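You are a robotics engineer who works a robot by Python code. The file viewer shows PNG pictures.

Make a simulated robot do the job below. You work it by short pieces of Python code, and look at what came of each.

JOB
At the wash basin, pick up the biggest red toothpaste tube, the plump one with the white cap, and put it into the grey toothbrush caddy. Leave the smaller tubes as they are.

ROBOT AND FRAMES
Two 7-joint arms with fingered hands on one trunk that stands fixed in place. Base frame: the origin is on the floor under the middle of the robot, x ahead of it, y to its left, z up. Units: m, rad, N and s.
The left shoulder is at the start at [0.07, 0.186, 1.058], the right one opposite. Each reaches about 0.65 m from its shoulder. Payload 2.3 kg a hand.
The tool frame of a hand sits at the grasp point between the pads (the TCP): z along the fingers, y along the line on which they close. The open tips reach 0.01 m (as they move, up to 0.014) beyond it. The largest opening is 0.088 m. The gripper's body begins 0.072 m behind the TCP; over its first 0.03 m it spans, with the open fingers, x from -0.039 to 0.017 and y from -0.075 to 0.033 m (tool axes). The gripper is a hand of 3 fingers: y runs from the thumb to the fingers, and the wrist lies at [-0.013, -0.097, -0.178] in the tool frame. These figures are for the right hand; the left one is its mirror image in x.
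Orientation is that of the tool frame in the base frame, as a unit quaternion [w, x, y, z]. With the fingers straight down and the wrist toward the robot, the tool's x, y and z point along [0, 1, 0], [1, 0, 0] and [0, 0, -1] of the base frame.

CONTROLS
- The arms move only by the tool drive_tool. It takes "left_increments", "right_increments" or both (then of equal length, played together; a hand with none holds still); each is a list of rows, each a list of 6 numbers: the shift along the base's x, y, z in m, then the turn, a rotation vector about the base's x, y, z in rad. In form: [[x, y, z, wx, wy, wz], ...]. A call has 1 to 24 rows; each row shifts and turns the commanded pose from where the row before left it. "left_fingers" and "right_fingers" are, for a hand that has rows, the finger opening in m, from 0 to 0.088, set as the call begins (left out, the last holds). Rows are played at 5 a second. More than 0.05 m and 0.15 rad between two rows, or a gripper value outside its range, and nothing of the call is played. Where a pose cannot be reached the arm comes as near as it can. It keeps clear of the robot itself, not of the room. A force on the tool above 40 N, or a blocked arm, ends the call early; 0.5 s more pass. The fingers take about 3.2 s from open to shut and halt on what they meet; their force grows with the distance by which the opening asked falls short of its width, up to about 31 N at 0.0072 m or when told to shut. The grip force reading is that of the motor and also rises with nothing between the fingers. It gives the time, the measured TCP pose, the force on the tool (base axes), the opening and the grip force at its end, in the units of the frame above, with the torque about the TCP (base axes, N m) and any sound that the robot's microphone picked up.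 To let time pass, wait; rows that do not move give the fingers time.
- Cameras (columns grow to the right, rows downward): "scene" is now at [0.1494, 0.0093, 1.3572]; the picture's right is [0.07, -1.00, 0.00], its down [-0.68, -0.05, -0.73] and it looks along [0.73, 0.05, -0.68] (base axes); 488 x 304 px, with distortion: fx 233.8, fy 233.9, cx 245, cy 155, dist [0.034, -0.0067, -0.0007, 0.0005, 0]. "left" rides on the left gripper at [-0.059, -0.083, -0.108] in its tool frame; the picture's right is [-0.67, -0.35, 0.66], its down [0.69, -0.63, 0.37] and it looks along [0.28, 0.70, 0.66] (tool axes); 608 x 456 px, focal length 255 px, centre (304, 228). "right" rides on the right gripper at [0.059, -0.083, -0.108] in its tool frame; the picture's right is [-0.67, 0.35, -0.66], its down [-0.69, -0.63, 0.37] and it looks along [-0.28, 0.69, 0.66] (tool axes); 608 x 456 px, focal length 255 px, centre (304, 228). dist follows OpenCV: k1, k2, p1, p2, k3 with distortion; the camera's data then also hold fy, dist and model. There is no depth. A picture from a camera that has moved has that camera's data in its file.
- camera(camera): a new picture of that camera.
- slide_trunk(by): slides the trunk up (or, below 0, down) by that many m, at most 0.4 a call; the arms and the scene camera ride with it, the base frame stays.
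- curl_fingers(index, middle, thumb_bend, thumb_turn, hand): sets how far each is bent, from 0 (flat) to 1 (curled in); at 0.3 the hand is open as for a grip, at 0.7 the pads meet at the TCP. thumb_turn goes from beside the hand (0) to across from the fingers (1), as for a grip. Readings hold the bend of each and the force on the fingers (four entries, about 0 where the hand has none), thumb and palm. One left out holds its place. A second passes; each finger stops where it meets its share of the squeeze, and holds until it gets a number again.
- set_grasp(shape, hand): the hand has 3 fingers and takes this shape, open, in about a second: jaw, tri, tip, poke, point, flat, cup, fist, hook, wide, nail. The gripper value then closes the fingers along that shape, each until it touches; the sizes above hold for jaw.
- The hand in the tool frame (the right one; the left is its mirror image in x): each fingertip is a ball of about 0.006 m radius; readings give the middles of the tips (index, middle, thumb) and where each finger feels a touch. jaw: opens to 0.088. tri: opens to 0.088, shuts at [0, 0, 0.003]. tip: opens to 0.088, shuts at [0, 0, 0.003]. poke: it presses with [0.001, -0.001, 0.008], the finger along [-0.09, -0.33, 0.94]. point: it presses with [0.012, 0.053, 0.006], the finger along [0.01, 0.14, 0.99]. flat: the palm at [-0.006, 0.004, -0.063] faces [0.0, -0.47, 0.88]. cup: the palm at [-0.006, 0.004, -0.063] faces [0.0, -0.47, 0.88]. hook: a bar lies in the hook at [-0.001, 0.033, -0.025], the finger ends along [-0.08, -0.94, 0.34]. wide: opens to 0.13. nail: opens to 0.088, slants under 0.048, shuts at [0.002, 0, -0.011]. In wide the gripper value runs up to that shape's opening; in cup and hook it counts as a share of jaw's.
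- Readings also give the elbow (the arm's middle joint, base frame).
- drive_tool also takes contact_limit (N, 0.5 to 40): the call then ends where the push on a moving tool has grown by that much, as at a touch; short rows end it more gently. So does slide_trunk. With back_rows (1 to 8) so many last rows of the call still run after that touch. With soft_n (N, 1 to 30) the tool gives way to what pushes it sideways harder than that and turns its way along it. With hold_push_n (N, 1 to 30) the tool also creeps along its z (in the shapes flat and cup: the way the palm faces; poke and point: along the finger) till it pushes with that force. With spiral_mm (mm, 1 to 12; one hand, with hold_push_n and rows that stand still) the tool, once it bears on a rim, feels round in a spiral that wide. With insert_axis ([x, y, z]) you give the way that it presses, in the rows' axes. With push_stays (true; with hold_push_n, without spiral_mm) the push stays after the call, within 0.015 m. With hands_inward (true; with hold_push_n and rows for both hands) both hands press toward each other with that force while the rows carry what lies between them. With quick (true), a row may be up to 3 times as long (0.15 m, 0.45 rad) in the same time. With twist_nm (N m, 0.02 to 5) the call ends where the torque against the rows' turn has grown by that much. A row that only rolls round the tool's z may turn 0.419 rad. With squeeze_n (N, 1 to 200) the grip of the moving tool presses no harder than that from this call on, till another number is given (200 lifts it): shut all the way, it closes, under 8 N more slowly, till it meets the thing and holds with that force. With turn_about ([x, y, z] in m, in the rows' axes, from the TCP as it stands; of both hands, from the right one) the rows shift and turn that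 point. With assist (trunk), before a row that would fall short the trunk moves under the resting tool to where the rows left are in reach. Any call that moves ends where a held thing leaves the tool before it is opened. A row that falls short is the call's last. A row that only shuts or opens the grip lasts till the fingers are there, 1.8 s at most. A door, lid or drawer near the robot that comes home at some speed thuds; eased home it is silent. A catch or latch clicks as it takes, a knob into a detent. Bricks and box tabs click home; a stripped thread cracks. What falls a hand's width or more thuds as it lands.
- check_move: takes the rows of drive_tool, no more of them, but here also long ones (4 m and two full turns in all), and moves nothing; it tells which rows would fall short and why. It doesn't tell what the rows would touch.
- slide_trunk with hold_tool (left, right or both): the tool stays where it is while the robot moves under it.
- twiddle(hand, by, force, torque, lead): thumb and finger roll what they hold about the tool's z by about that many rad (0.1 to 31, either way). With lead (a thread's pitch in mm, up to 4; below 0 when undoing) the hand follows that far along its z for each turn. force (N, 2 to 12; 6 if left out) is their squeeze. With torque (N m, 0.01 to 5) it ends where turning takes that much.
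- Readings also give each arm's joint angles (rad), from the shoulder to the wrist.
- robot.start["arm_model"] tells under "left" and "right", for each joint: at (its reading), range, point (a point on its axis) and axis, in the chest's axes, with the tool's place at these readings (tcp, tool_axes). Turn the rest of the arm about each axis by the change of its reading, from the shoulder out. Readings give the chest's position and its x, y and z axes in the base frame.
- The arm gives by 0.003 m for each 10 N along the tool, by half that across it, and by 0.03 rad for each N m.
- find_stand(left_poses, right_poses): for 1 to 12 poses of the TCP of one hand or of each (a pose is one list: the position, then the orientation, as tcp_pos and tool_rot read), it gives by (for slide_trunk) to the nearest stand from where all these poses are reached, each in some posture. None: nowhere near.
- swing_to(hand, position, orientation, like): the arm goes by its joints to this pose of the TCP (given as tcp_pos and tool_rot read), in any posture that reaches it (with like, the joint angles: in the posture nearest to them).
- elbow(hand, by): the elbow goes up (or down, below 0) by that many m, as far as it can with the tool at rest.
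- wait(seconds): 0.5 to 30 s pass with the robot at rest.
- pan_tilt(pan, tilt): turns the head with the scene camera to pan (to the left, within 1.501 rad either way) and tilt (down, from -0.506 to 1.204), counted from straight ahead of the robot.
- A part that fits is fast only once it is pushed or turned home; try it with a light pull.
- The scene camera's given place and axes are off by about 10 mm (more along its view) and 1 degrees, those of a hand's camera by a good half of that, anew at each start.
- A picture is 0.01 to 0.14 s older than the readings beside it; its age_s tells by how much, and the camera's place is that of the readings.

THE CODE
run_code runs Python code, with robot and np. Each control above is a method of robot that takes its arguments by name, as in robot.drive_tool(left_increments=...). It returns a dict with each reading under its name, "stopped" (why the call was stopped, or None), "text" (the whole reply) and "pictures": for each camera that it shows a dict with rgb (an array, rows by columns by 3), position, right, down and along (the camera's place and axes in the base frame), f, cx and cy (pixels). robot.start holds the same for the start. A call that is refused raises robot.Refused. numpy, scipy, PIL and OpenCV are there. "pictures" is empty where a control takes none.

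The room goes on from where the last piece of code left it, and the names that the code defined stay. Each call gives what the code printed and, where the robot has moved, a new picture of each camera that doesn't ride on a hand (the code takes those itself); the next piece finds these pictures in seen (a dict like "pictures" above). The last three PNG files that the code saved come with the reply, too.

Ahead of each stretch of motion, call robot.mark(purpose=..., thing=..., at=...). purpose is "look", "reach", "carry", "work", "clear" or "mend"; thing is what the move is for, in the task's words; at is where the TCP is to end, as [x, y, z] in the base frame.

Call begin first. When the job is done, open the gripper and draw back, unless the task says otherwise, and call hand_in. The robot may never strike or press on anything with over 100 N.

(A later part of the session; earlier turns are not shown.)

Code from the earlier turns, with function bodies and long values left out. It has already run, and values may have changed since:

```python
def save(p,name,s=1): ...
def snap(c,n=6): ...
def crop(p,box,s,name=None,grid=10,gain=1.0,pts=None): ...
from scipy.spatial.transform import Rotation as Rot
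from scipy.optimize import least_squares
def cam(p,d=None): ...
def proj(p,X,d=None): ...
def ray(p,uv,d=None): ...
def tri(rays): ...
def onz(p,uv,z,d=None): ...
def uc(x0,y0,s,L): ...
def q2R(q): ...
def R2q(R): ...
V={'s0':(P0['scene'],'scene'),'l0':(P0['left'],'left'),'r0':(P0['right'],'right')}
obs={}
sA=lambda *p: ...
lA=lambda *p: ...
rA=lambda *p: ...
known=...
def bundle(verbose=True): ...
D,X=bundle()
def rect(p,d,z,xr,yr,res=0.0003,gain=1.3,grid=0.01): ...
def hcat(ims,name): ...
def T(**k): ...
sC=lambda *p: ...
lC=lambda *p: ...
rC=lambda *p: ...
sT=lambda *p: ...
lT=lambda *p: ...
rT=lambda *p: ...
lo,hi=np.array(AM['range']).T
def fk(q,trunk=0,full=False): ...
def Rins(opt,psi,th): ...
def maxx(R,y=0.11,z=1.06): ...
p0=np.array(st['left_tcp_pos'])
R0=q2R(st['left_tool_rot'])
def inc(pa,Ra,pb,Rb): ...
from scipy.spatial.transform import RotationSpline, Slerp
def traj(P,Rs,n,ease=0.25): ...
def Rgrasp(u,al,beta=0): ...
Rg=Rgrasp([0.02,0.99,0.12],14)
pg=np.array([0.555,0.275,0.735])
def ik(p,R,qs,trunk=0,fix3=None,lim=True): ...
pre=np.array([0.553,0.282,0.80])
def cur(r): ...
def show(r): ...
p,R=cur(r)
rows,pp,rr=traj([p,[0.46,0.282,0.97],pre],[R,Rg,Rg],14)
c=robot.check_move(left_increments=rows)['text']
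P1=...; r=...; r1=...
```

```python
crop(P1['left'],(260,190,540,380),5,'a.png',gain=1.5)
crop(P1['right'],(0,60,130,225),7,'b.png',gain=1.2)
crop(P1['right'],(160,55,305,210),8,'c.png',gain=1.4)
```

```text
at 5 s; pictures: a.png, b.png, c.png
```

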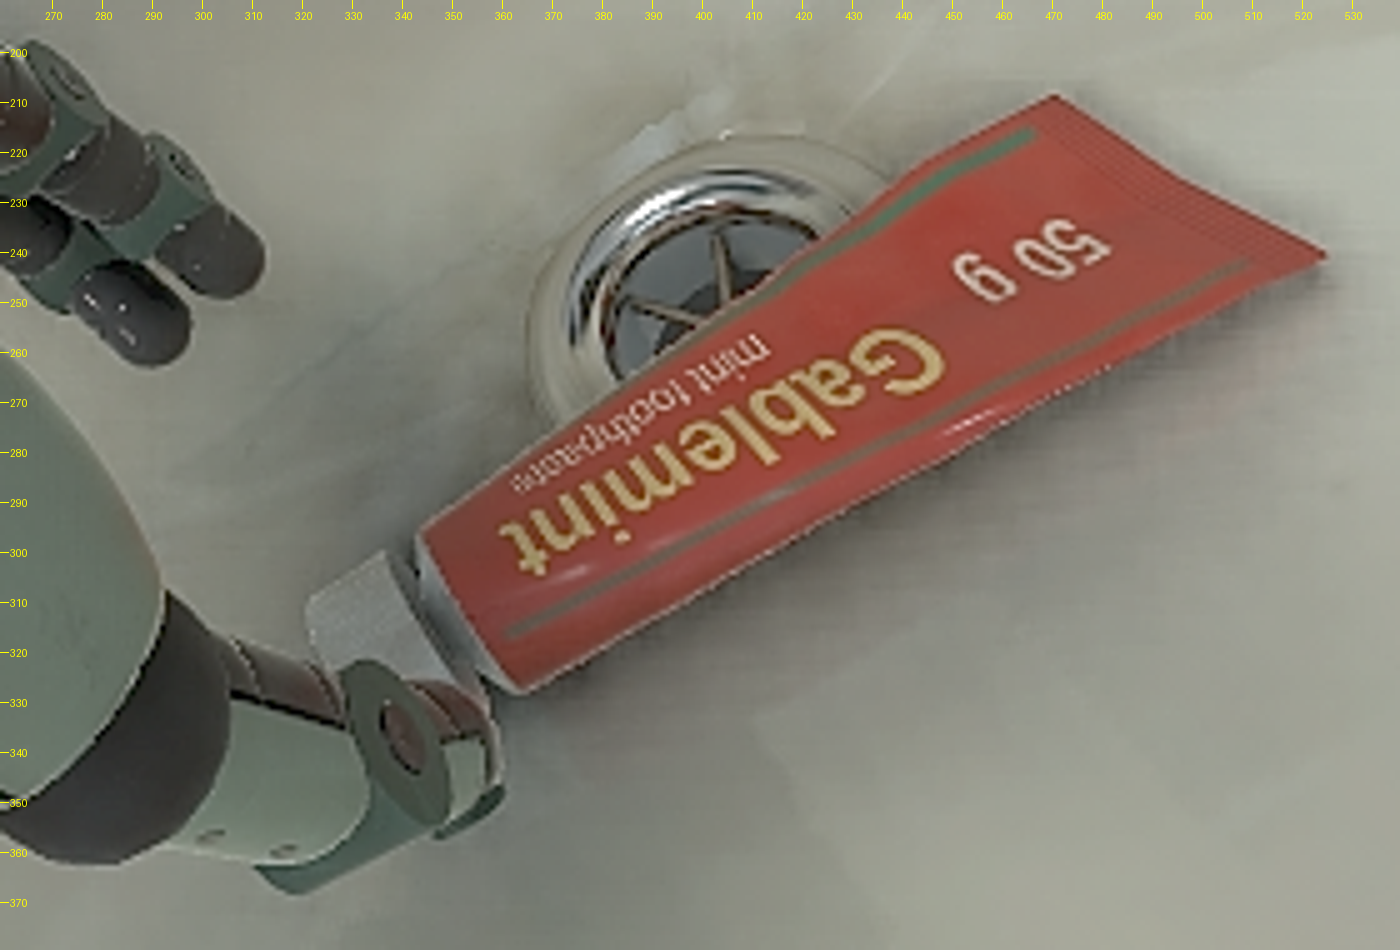

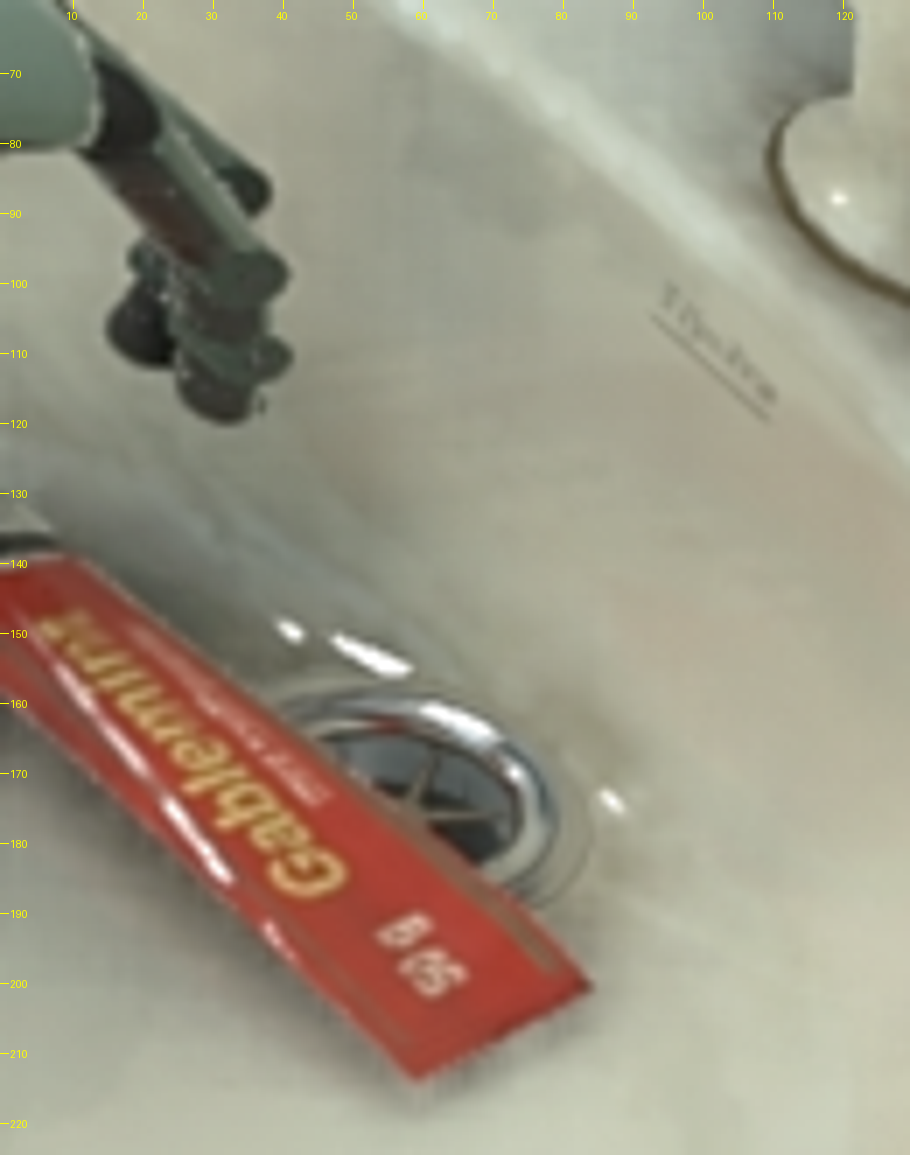

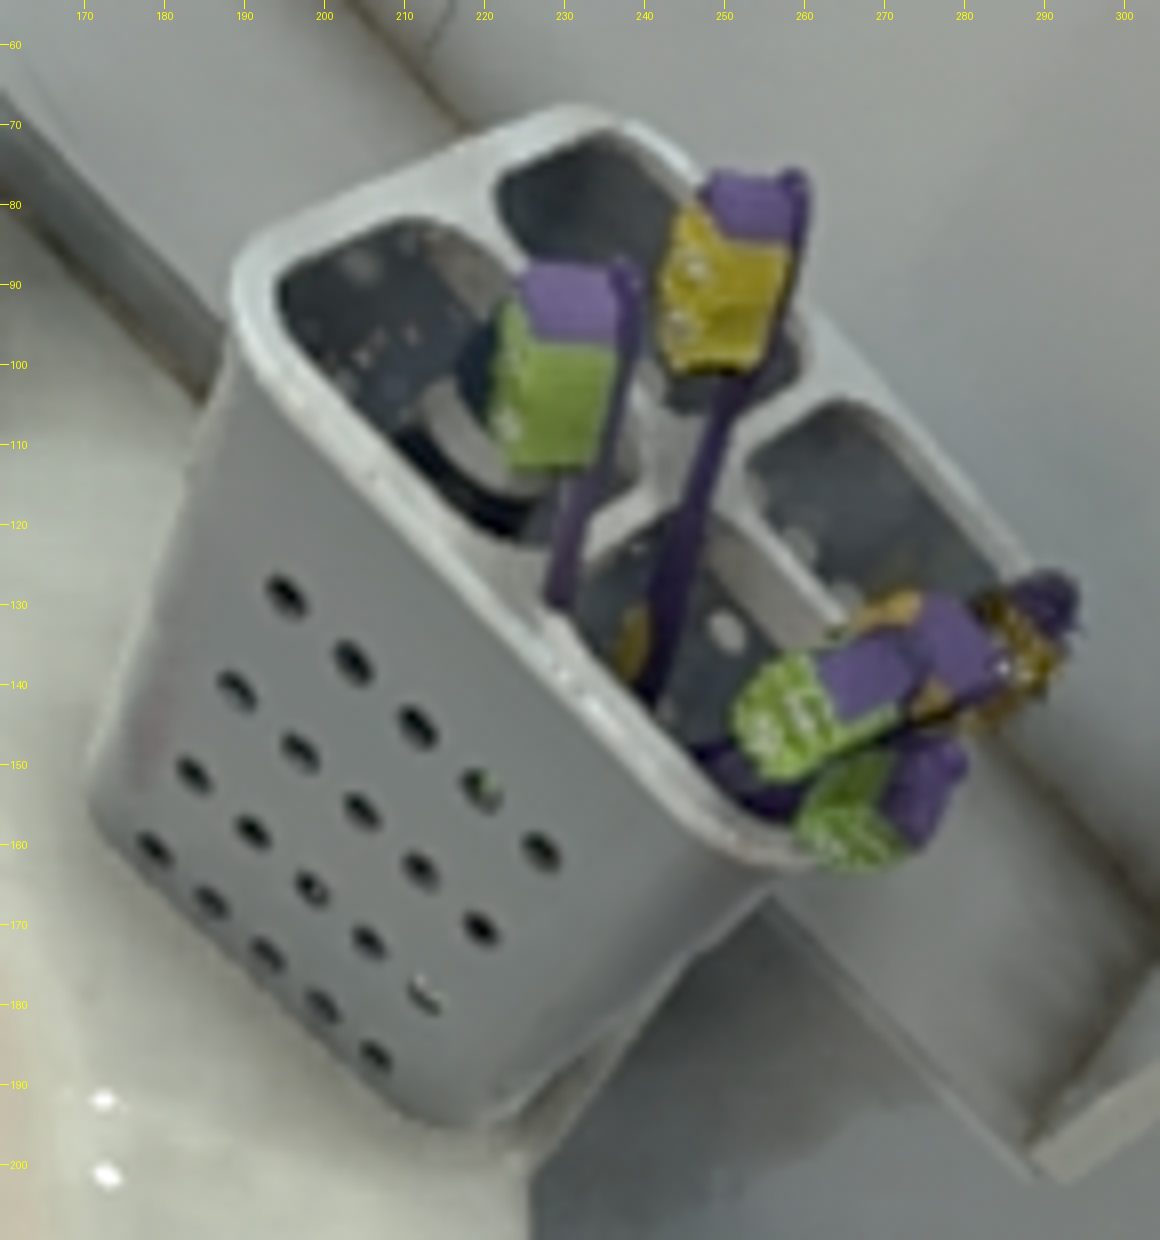

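```python
V.update({'s1':(P1['scene'],'scene'),'l1':(P1['left'],'left'),'r1':(P1['right'],'right')})
l1=lambda *p:uc(260,190,5,[p])[0]; r1b=lambda *p:uc(0,60,7,[p])[0]; r1c=lambda *p:uc(160,55,8,[p])[0]; f2=lambda *p:uc(0,0,2,[p])[0]
H=[(286,597),(353,663),(418,727),(481,790),(542,852),(237,690),(300,752),(362,812),(421,871),(481,928),(194,776),(253,832),(312,888),(369,942),(425,995),(155,849),(211,903),(267,956),(322,1007),(375,1056)]
for i,h in enumerate(H): obs['h%d'%i]['r1']=r1c(*h)
obs['tailfar'].update(l1=l1(1055,94),r1=r1b(593,988)); obs['tailnear'].update(l1=l1(1329,256),r1=r1b(417,1083))
obs['nicheR']['r1']=r1c(1042,1188)
obs['ulL']={'l1':f2(560,272),'r1':r1b(651,315),'r0':rA(355,540),'l0':lA(725,818)}
obs['ulR']={'l1':f2(619,214),'r1':r1b(770,421),'r0':rA(416,591),'l0':lA(768,779)}
obs['tLetter']={'l1':l1(525,550),'r1':r1b(62,625),'r0':rT(143,346),'l0':lT(294,577)}
obs['GLetter']={'l1':l1(897,362),'r1':r1b(307,870),'r0':rT(450,650),'l0':lT(595,418)}
obs['n50']={'l1':l1(1062,250),'r1':r1b(434,970),'r0':rT(610,770),'l0':lT(712,325)}
def tipsof(r,h='left'): return np.array(r[h+'_tcp_pos'])+np.array(r[h+'_fingertips'])@q2R(r[h+'_tool_rot']).T
t1=tipsof(r1)
print(proj(P1['right'],t1,D['right']),r1b(222,390),r1b(150,333)); print(proj(P1['left'],t1,D['left']),l1(226,259),l1(151,327))
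known+=[('r1',t1[0],r1b(222,390)),('r1',t1[1],r1b(150,333)),('l1',t1[0],l1(226,259)),('l1',t1[1],l1(151,327))]
D,X=bundle()
# tube shoulder centre from silhouettes
print('shoulder',T(l1=l1(467,613),l0=lT(255,635),s0=sT(300,347)))
print('cap end',T(l1=l1(350,680),l0=lT(165,697),s0=sT(203,345)))
a=ray(P1['left'],l1(417,531),D['left']);b=ray(P1['left'],l1(521,694),D['left'])
c=T(l1=l1(467,613),l0=lT(255,635),s0=sT(300,347))[0];print('dia',np.linalg.norm(a[1]-b[1])*np.linalg.norm(c-a[0]))
```

```text
[[ 30.2971 116.0934]
 [ 20.2215 107.0912]
 [-40.5998 130.0457]] (31.214285714285715, 115.21428571428572) (20.928571428571427, 107.07142857142857)
[[304.2169 238.8086]
 [287.6396 252.5852]
 [344.8959 341.5647]] (304.7, 241.3) (289.7, 254.9)
{'scene': array([-0.0006, -0.0075, -0.0115, -0.0017,  0.0194,  0.0057]), 'left': array([-0.0053, -0.0029,  0.0023,  0.0093,  0.0048,  0.003 ]), 'right': array([ 0.0008, -0.0058, -0.003 , -0.0063, -0.0101,  0.0029])} rms 0.4849397619092665
h0 [0.6332 0.1054 0.9535] [0.0019 0.0007 0.002 ] [[0.1, 0.1], [-0.0, 0.0], [-0.3, -0.0], [0.3, -0.0]]
h4 [0.6328 0.0528 0.9538] [0.0021 0.0006 0.0022] [[0.1, -0.0], [-0.1, 0.0], [-0.3, 0.0], [0.2, 0.0]]
h15 [0.6409 0.1057 0.8733] [0.0021 0.0008 0.0028] [[0.0, -0.1], [0.2, 0.2], [-0.1, -0.1], [0.2, -0.0]]
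h19 [0.6409 0.0532 0.8729] [0.0022 0.0007 0.0028] [[-0.3, 0.0], [0.1, 0.1], [-0.1, -0.1], [0.3, 0.1]]
tailfar [0.5688 0.172  0.7224] [0.0009 0.0005 0.0016] [[-0.3, -0.2], [0.1, -0.1], [0.0, -0.0], [0.2, 0.2], [0.3, -0.5]]
tailnear [0.5281 0.1717 0.7282] [0.0007 0.0005 0.0015] [[0.1, -0.5], [0.2, -0.0], [-0.1, 0.2], [-0.0, 0.1], [0.1, -0.2]]
scr1 [0.8248 0.2496 1.1482] [0.0072 0.0019 0.0027] [[0.0, -0.0], [0.0, 0.0]]
scr2 [0.8269 0.1945 1.1475] [0.0067 0.0015 0.0025] [[-0.0, 0.1], [-0.0, -0.0]]
nicheL [0.754  0.5056 0.876 ] [0.0094 0.0068 0.009 ] [[-0.2, 0.3], [-0.1, -0.3]]
nicheR [ 0.7469 -0.0696  0.8781] [0.0046 0.002  0.0041] [[0.4, 0.1], [-0.0, 0.1], [-0.8, 0.2], [0.8, -0.4]]
smalltail [0.7347 0.4066 0.877 ] [0.0035 0.0032 0.0038] [[-0.1, -0.8], [-0.6, -0.2], [-0.3, 0.6]]
wallline [0.8802 0.2232 0.868 ] [0.0204 0.0083 0.0164] [[0.5, 0.3], [-0.0, -0.3]]
ulL [0.6401 0.2412 0.8324] [0.0011 0.0006 0.0011] [[0.0, -0.0], [0.3, 0.0], [-0.4, -0.1], [-0.0, -0.0]]
ulR [0.6405 0.2141 0.8323] [0.0011 0.0006 0.001 ] [[-0.1, 0.1], [0.3, 0.1], [-0.5, -0.0], [0.2, -0.4]]
tLetter [0.5517 0.2713 0.746 ] [0.001  0.0008 0.0022] [[-0.2, -0.1], [0.3, -0.0], [-0.3, 0.2], [0.7, 0.2]]
GLetter [0.5472 0.2165 0.7324] [0.0008 0.0005 0.0018] [[0.1, 0.0], [0.2, 0.1], [-0.2, -0.2], [-0.4, 0.0]]
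n50 [0.5487 0.1899 0.726 ] [0.0008 0.0005 0.0016] [[-0.1, -0.0], [0.1, 0.1], [-0.1, -0.2], [0.4, -0.1]]
r0 [ 0.1 -0.7]
r0 [ 0.4 -1.2]
r0 [-1.2  0.6]
l0 [1.  0.8]
l0 [0.3 0.8]
l0 [ 0.2 -0.2]
s0 [-0.   0.4]
s0 [-0.2  0. ]
s0 [ 0.1 -0.4]
s0 [-0.2 -0.9]
r1 [0. 1.]
r1 [0.2 0.2]
l1 [-0.3 -1.9]
l1 [-1.8 -1.7]
shoulder (array([0.5507, 0.2847, 0.7422]), [0.0008, 0.0002, 0.0009])
cap end (array([0.5524, 0.3056, 0.7414]), [0.0018, 0.0012, 0.0029])
dia 0.025683648384477252
at 5 s; pictures: none, as the robot has not moved
```

```python
Rg=Rgrasp([0.04,0.994,0.095],13.5)
pg=np.array([0.553,0.2745,0.737])
robot.mark(purpose='reach',thing='biggest red toothpaste tube',at=pg.tolist())
p,R=cur(r)
rows,pp,rr=traj([p,pg],[R,Rg],8)
c=robot.check_move(left_increments=rows)['text'];print(c)
if c.startswith('every'):
    r=robot.drive_tool(left_increments=rows,left_fingers=0.043,contact_limit=4);show(r)
    P2={c:snap(c) for c in ['scene','left','right']}; r2=r
    crop(P2['left'],(240,130,608,400),4,'a.png',gain=1.5)
    hcat([crop(P2['right'],(0,90,110,225),6,gain=1.2),crop(P2['scene'],(120,160,210,225),10,gain=1.3)],'b.png')
```

```text
max step 0.01 0.005
every row is in reach
left fingertips at the last pose, as now bent (base frame): [[0.585, 0.268, 0.734], [0.586, 0.282, 0.733], [0.518, 0.276, 0.734]]
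stopped None
t 8.6
left_tcp_pos [0.552, 0.2746, 0.7357]
left_tool_rot [0.05, 0.721, 0.689, -0.049]
left_wrist_force [-0.4, 0.3, 0.3]
left_moment [-0.02, 0.03, 0.05]
left_gripper_width 0.0423
left_grasp_force 0.1
left_shape jaw
left_bend [0.51, 0.51, 0.51, 1.0]
left_finger forces [0.1, 0.0, 0.0, 0.0, 0.1, 0.0]
left_fingertips [[-0.0054, 0.0271, 0.0031], [0.0093, 0.0272, 0.0033], [0.0001, -0.0273, 0.0038]]
left_joint angles [1.593, 0.756, 1.105, 0.988, 1.897, 0.543, -2.997]
left_elbow [0.2496, 0.3272, 0.9828]
chest position [0.0054, 0.0035, 0.9885]
chest axes [[1.0, 0.0, -0.0056], [0.0, 1.0, -0.0022], [0.0056, 0.0022, 1.0]]
at 9 s; pictures: scene, a.png, b.png
```

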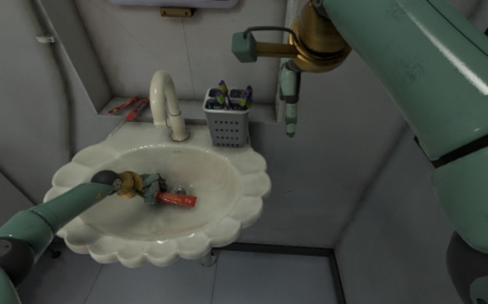

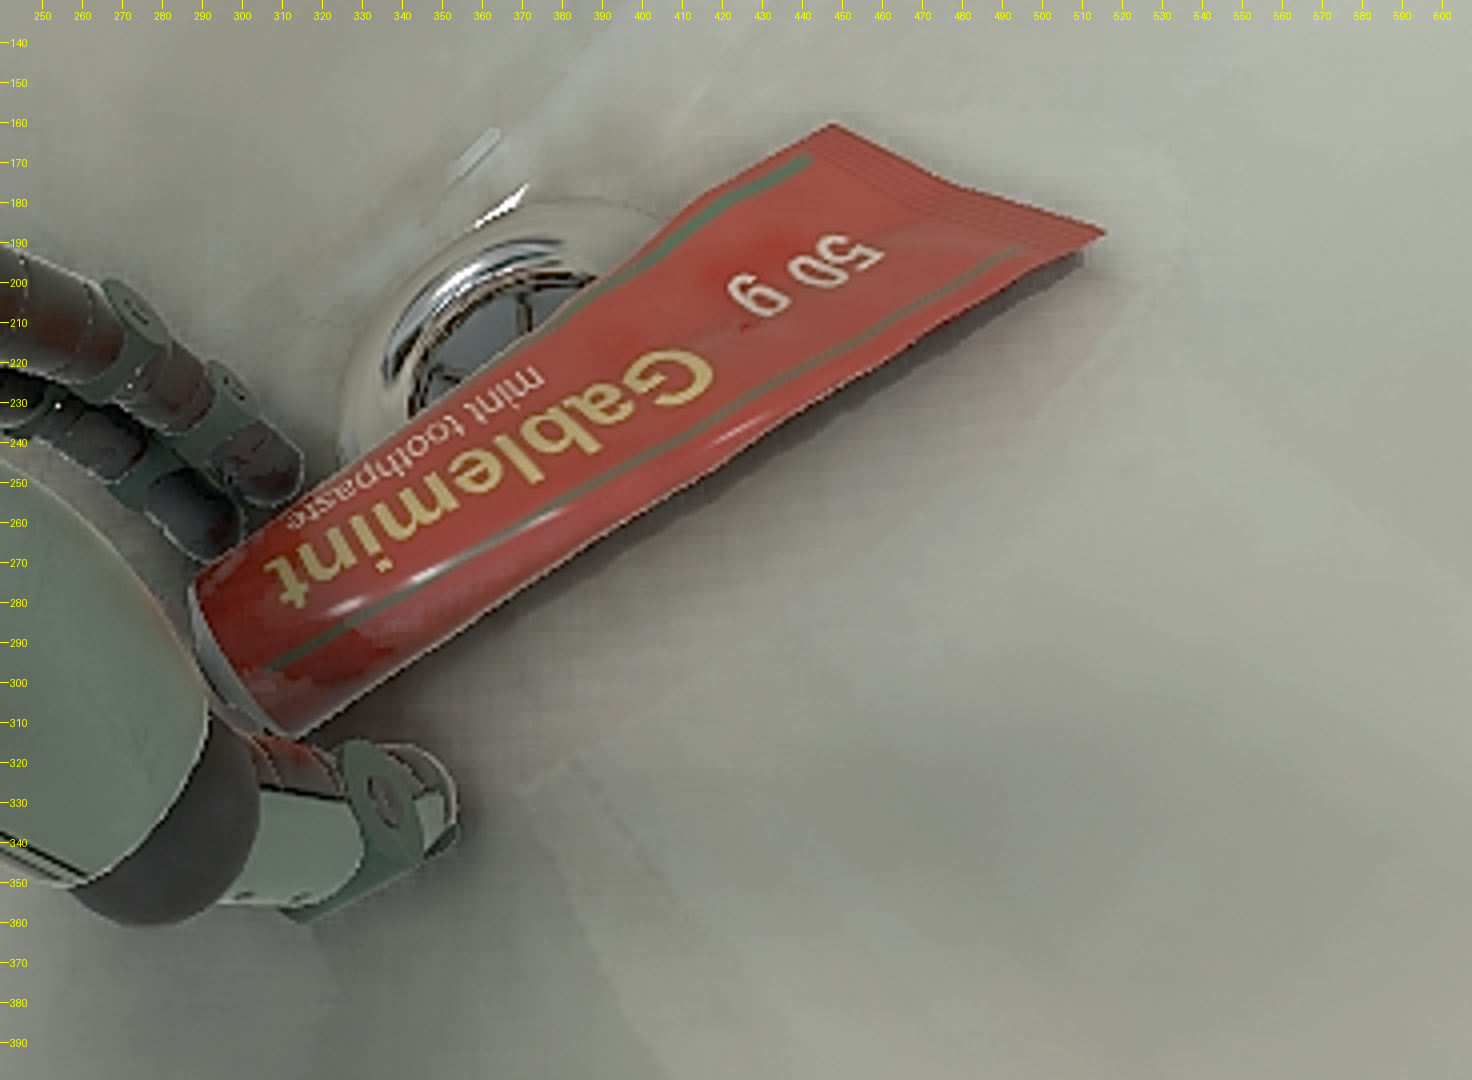

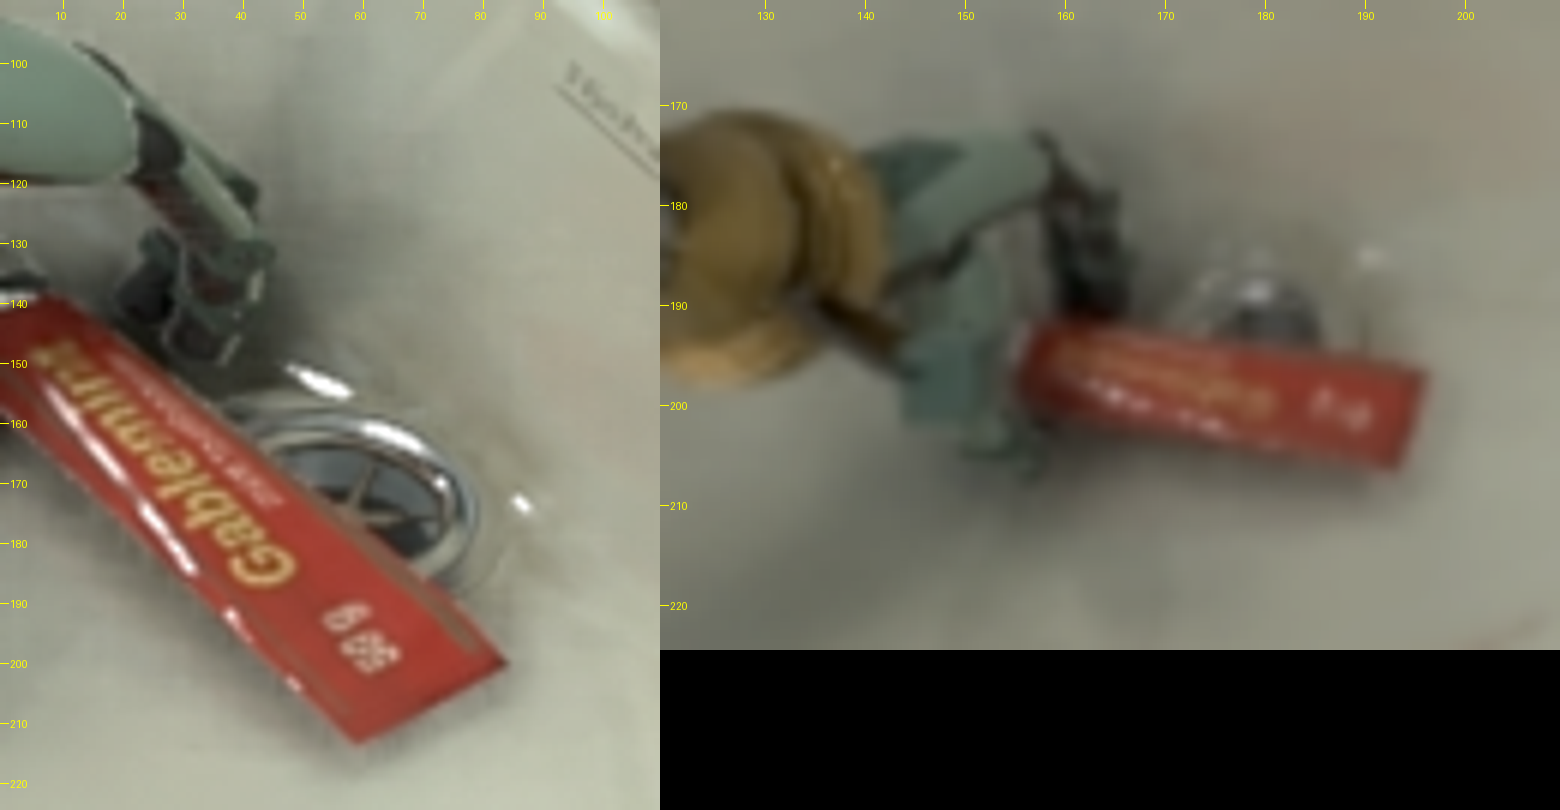

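```python
V.update({'l2':(P2['left'],'left'),'r2':(P2['right'],'right')})
l2=lambda *p:uc(240,130,4,[p])[0]
obs['tailfar']['l2']=l2(833,123);obs['tailnear']['l2']=l2(1108,233)
obs['tLetter']['l2']=l2(287,584);obs['GLetter']['l2']=l2(672,378);obs['n50']['l2']=l2(836,261)
obs['idot']={'l1':l1(623,536),'l2':l2(382,570)}
obs['stripeA']={'l1':l1(505,634),'l2':l2(264,668)}
obs['stripeB']={'l1':l1(1033,133),'l2':l2(812,159)}
obs['stripeC']={'l1':l1(1249,261),'l2':l2(1022,248)}
obs['e']={'l1':l1(519,487),'l2':l2(296,522)}
D,X=bundle()
print('shoulder',T(l1=l1(469,613),l2=l2(243,660)))
print(tipsof(r))
```

```text
{'scene': array([-0.0002, -0.0078, -0.0113, -0.0018,  0.0186,  0.0038]), 'left': array([-0.0055, -0.0029,  0.0025,  0.008 ,  0.0058, -0.0002]), 'right': array([ 0.0008, -0.0056, -0.0031, -0.0049, -0.0095,  0.0015])} rms 0.5385584996376036
h0 [0.6333 0.1056 0.9536] [0.0019 0.0007 0.002 ] [[0.1, 0.1], [0.0, 0.1], [-0.3, -0.0], [0.3, -0.0]]
h4 [0.633  0.053  0.9539] [0.002  0.0006 0.0022] [[0.1, -0.0], [-0.0, 0.1], [-0.3, 0.0], [0.2, 0.0]]
h15 [0.6409 0.1057 0.8736] [0.0021 0.0008 0.0027] [[0.0, -0.1], [0.2, 0.2], [-0.1, -0.1], [0.2, -0.0]]
h19 [0.641  0.0532 0.8733] [0.0022 0.0006 0.0028] [[-0.3, 0.0], [0.1, 0.1], [-0.1, -0.1], [0.3, 0.1]]
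tailfar [0.5687 0.1717 0.7227] [0.0008 0.0005 0.0012] [[-0.3, -0.2], [-0.0, -0.1], [-0.0, 0.0], [0.7, 0.0], [0.3, -0.5], [-0.2, 0.1]]
tailnear [0.5281 0.1714 0.7287] [0.0007 0.0005 0.0012] [[0.1, -0.5], [-0.0, -0.0], [-0.1, 0.1], [0.5, -0.2], [0.1, -0.3], [-0.2, 0.2]]
scr1 [0.8259 0.2508 1.1475] [0.0072 0.0018 0.0027] [[-0.0, 0.1], [-0.0, -0.0]]
scr2 [0.8281 0.1956 1.1469] [0.0067 0.0014 0.0025] [[-0.0, 0.1], [-0.1, -0.1]]
nicheL [0.7518 0.5048 0.8767] [0.0096 0.007  0.0093] [[-0.2, 0.4], [-0.1, -0.4]]
nicheR [ 0.7475 -0.0694  0.8783] [0.0046 0.0021 0.0042] [[0.4, 0.0], [-0.0, 0.2], [-0.8, 0.2], [0.9, -0.4]]
smalltail [0.7345 0.4071 0.8765] [0.0038 0.0035 0.004 ] [[-0.1, -0.8], [-0.8, -0.3], [-0.3, 0.7]]
wallline [0.882  0.2244 0.8667] [0.02   0.0081 0.0161] [[0.4, 0.3], [-0.0, -0.2]]
ulL [0.6402 0.2414 0.8323] [0.0011 0.0006 0.001 ] [[0.2, -0.0], [0.3, -0.0], [-0.5, -0.2], [-0.3, 0.0]]
ulR [0.6406 0.2144 0.8321] [0.0011 0.0006 0.001 ] [[0.1, 0.0], [0.3, -0.0], [-0.5, -0.1], [-0.0, -0.4]]
tLetter [0.5518 0.2712 0.7454] [0.0009 0.0006 0.0015] [[0.0, -0.1], [0.4, 0.1], [-0.3, 0.3], [0.4, 0.2], [-0.3, 0.1]]
GLetter [0.5469 0.2159 0.7327] [0.0008 0.0005 0.0014] [[1.0, -0.1], [0.2, 0.3], [-0.3, -0.1], [-0.4, 0.0], [-0.5, 0.1]]
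n50 [0.5487 0.1896 0.7264] [0.0007 0.0005 0.0013] [[0.4, -0.2], [0.1, 0.1], [-0.2, -0.2], [0.2, -0.1], [-0.3, 0.2]]
idot [0.5467 0.2599 0.7414] [0.0014 0.0006 0.0024] [[-0.3, 0.4], [0.2, -0.3]]
stripeA [0.545  0.2801 0.7437] [0.0013 0.0008 0.0022] [[0.2, -0.6], [-0.1, 0.3]]
stripeB [0.5655 0.1783 0.7238] [0.0015 0.001  0.0024] [[0.7, -0.1], [-0.4, 0.1]]
stripeC [0.5328 0.1777 0.7293] [0.001  0.0009 0.0022] [[0.1, -0.0], [-0.1, 0.0]]
e [0.5628 0.2673 0.7401] [0.002  0.0008 0.0028] [[0.4, -0.9], [-0.3, 0.5]]
r0 [-0.1 -0.5]
r0 [ 0.2 -1. ]
r0 [-1.5  0.6]
l0 [1.  0.5]
l0 [0.3 0.4]
l0 [ 0.1 -0.2]
s0 [-0.1  0.3]
s0 [-0.3 -0.1]
s0 [ 0.2 -0.2]
s0 [-0.2 -0.6]
r1 [0.2 0.9]
r1 [0.4 0.1]
l1 [-0.2 -2.1]
l1 [-1.8 -2. ]
shoulder (array([0.5539, 0.2855, 0.7353]), [0.0, 0.0])
[[0.5788 0.2676 0.7335]
 [0.5796 0.2821 0.7313]
 [0.5247 0.2754 0.7318]]
at 9 s; pictures: none, as the robot has not moved
```

```python
r=robot.drive_tool(left_increments=[[0]*6],left_fingers=0.0,squeeze_n=12);show(r)
P3={c:snap(c) for c in ['left']}; r3=r
crop(P3['left'],(240,130,608,400),4,'a.png',gain=1.5)
```

```text
stopped None
t 10.2
left_tcp_pos [0.5518, 0.2749, 0.7355]
left_tool_rot [0.05, 0.72, 0.69, -0.048]
left_wrist_force [-0.7, 0.5, 0.3]
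left_mean force [0.24, 0.02, 0.11]
left_moment [-0.04, 0.0, -0.04]
left_gripper_width 0.0234
left_grasp_force 12.1
left_shape jaw
left_bend [0.59, 0.6, 0.59, 1.0]
left_finger forces [7.8, 4.2, 0.0, 0.0, 11.7, 0.0]
left_fingertips [[-0.0043, 0.0182, 0.0033], [0.0088, 0.0166, 0.0036], [0.0001, -0.0175, 0.0016]]
left_touch [[-0.0052, 0.015, 0.0041], [0.0072, 0.0132, 0.0016], [0.0003, -0.0144, 0.0021]]
left_joint angles [1.593, 0.757, 1.105, 0.99, 1.895, 0.543, -2.997]
left_elbow [0.2496, 0.3272, 0.9828]
chest position [0.0055, 0.0036, 0.9885]
chest axes [[1.0, 0.0, -0.0056], [0.0, 1.0, -0.0022], [0.0056, 0.0022, 1.0]]
at 10 s; pictures: scene, a.png
```

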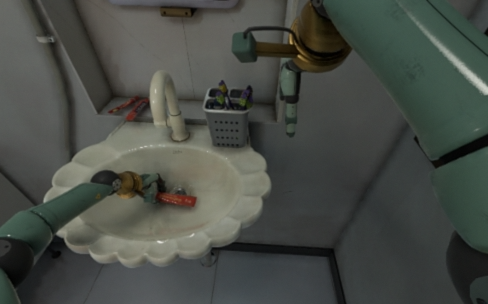

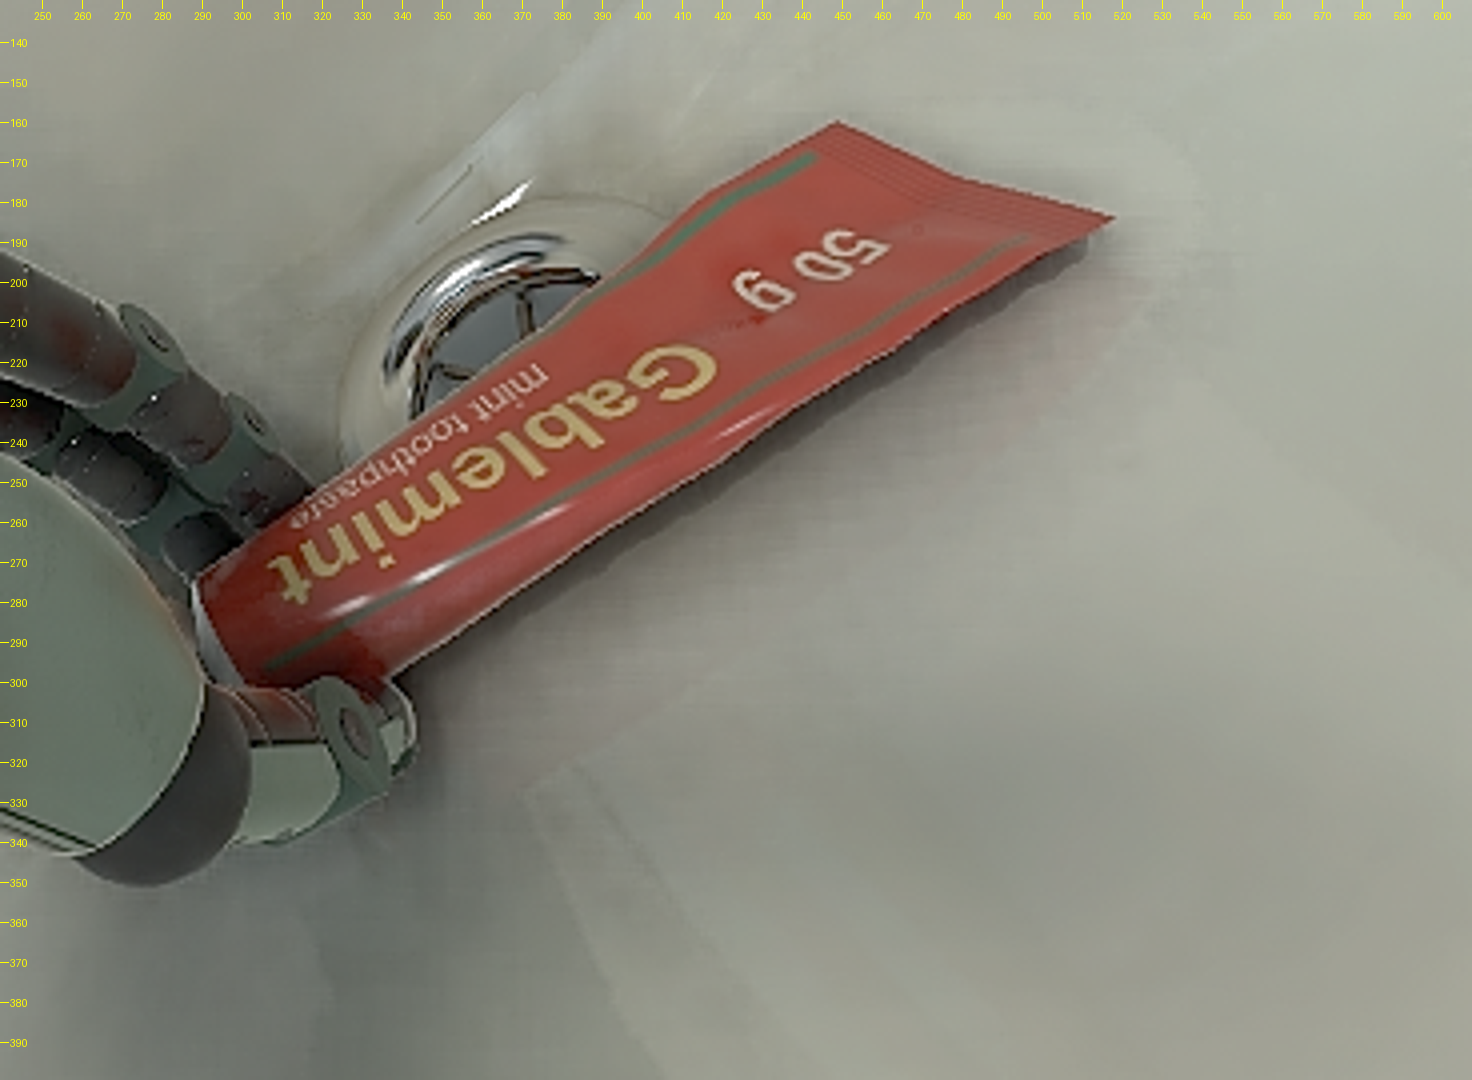

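```python
robot.mark(purpose='carry',thing='biggest red toothpaste tube',at=[0.70,0.11,1.06])
r=robot.slide_trunk(by=0.135);show(r)
P4={c:snap(c) for c in ['scene','left','right']}; r4=r
crop(P4['left'],(240,130,608,400),4,'a.png',gain=1.5)
save(P4['left'],'left.png',2);save(P4['right'],'right.png',2)
```

```text
stopped None
t 12.4
left_tcp_pos [0.5524, 0.2755, 0.8708]
left_tool_rot [0.05, 0.72, 0.69, -0.048]
left_wrist_force [-0.1, 0.2, -0.3]
left_moment [0.01, -0.02, 0.02]
left_gripper_width 0.0231
left_grasp_force 12.0
left_shape jaw
left_bend [0.59, 0.61, 0.59, 1.0]
left_finger forces [7.3, 3.9, 0.0, 0.0, 11.5, 0.1]
left_fingertips [[-0.0043, 0.0182, 0.0033], [0.009, 0.0164, 0.0029], [0.0001, -0.0175, 0.0016]]
left_touch [[-0.0047, 0.0151, 0.0043], [0.0089, 0.0135, 0.0024], [-0.0001, -0.014, 0.0018]]
left_joint angles [1.587, 0.759, 1.122, 0.991, 1.876, 0.548, -2.988]
left_elbow [0.2494, 0.328, 1.1148]
chest position [0.0058, 0.0027, 1.1231]
chest axes [[1.0, 0.0, -0.0057], [0.0, 1.0, -0.0023], [0.0057, 0.0023, 1.0]]
at 12 s; pictures: scene, a.png, left.png, right.png
```

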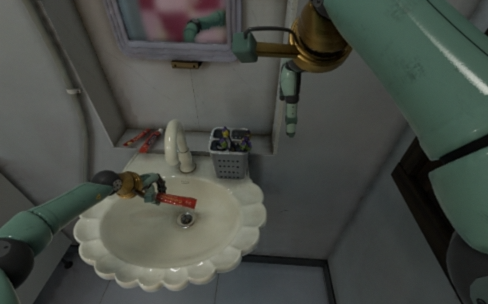

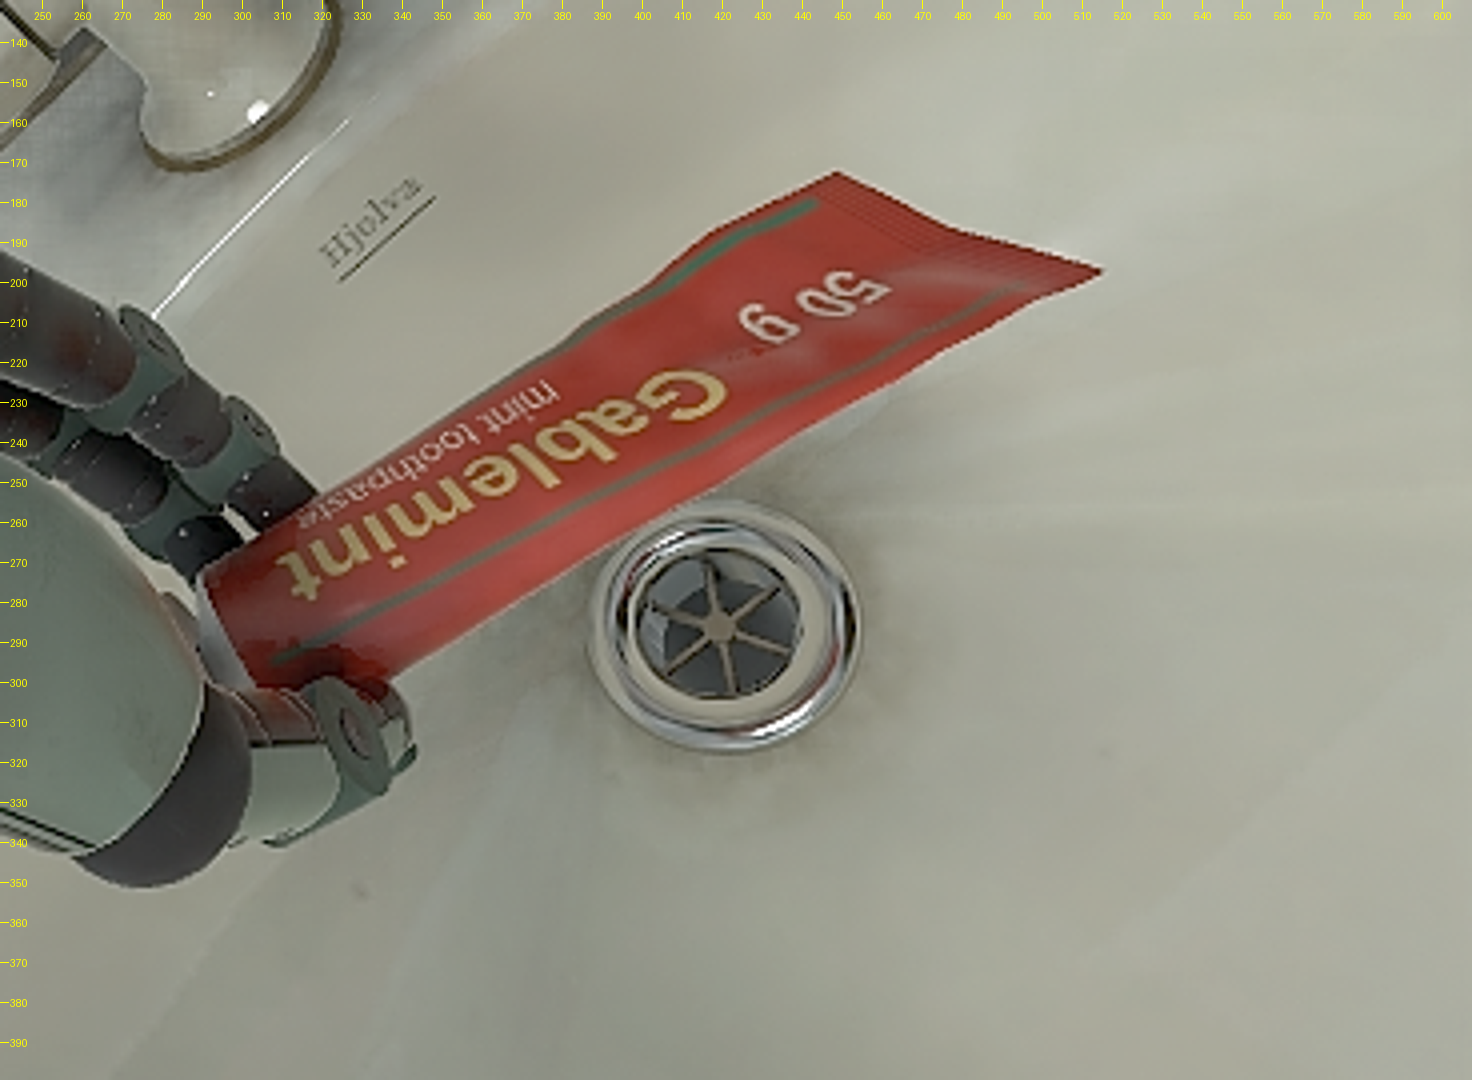

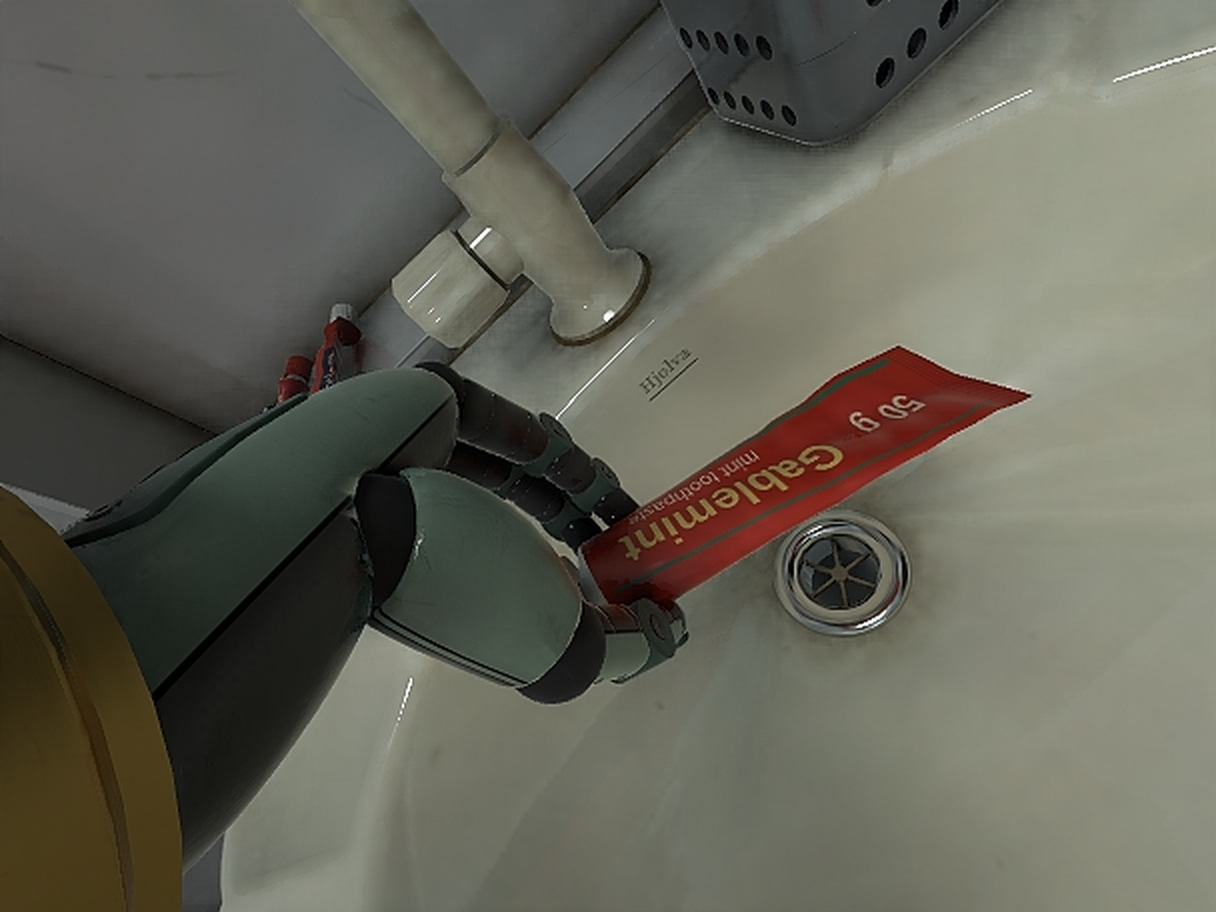

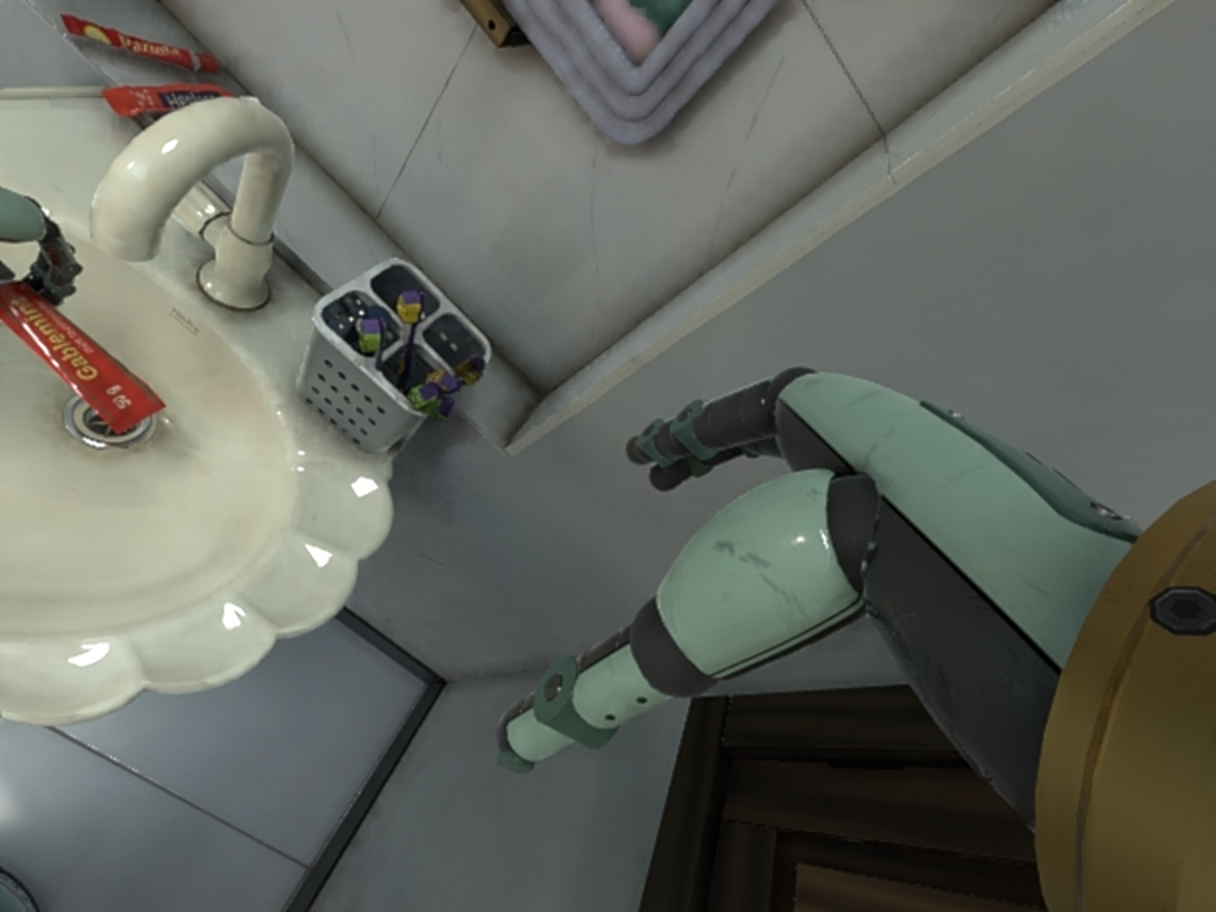

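```python
crop(P4['right'],(0,130,110,235),9,'a.png',gain=1.2)
crop(P4['right'],(140,120,255,235),10,'b.png',gain=1.6)
crop(P4['left'],(320,0,510,90),6,'c.png',gain=1.8)
```

```text
at 12 s; pictures: a.png, b.png, c.png
```

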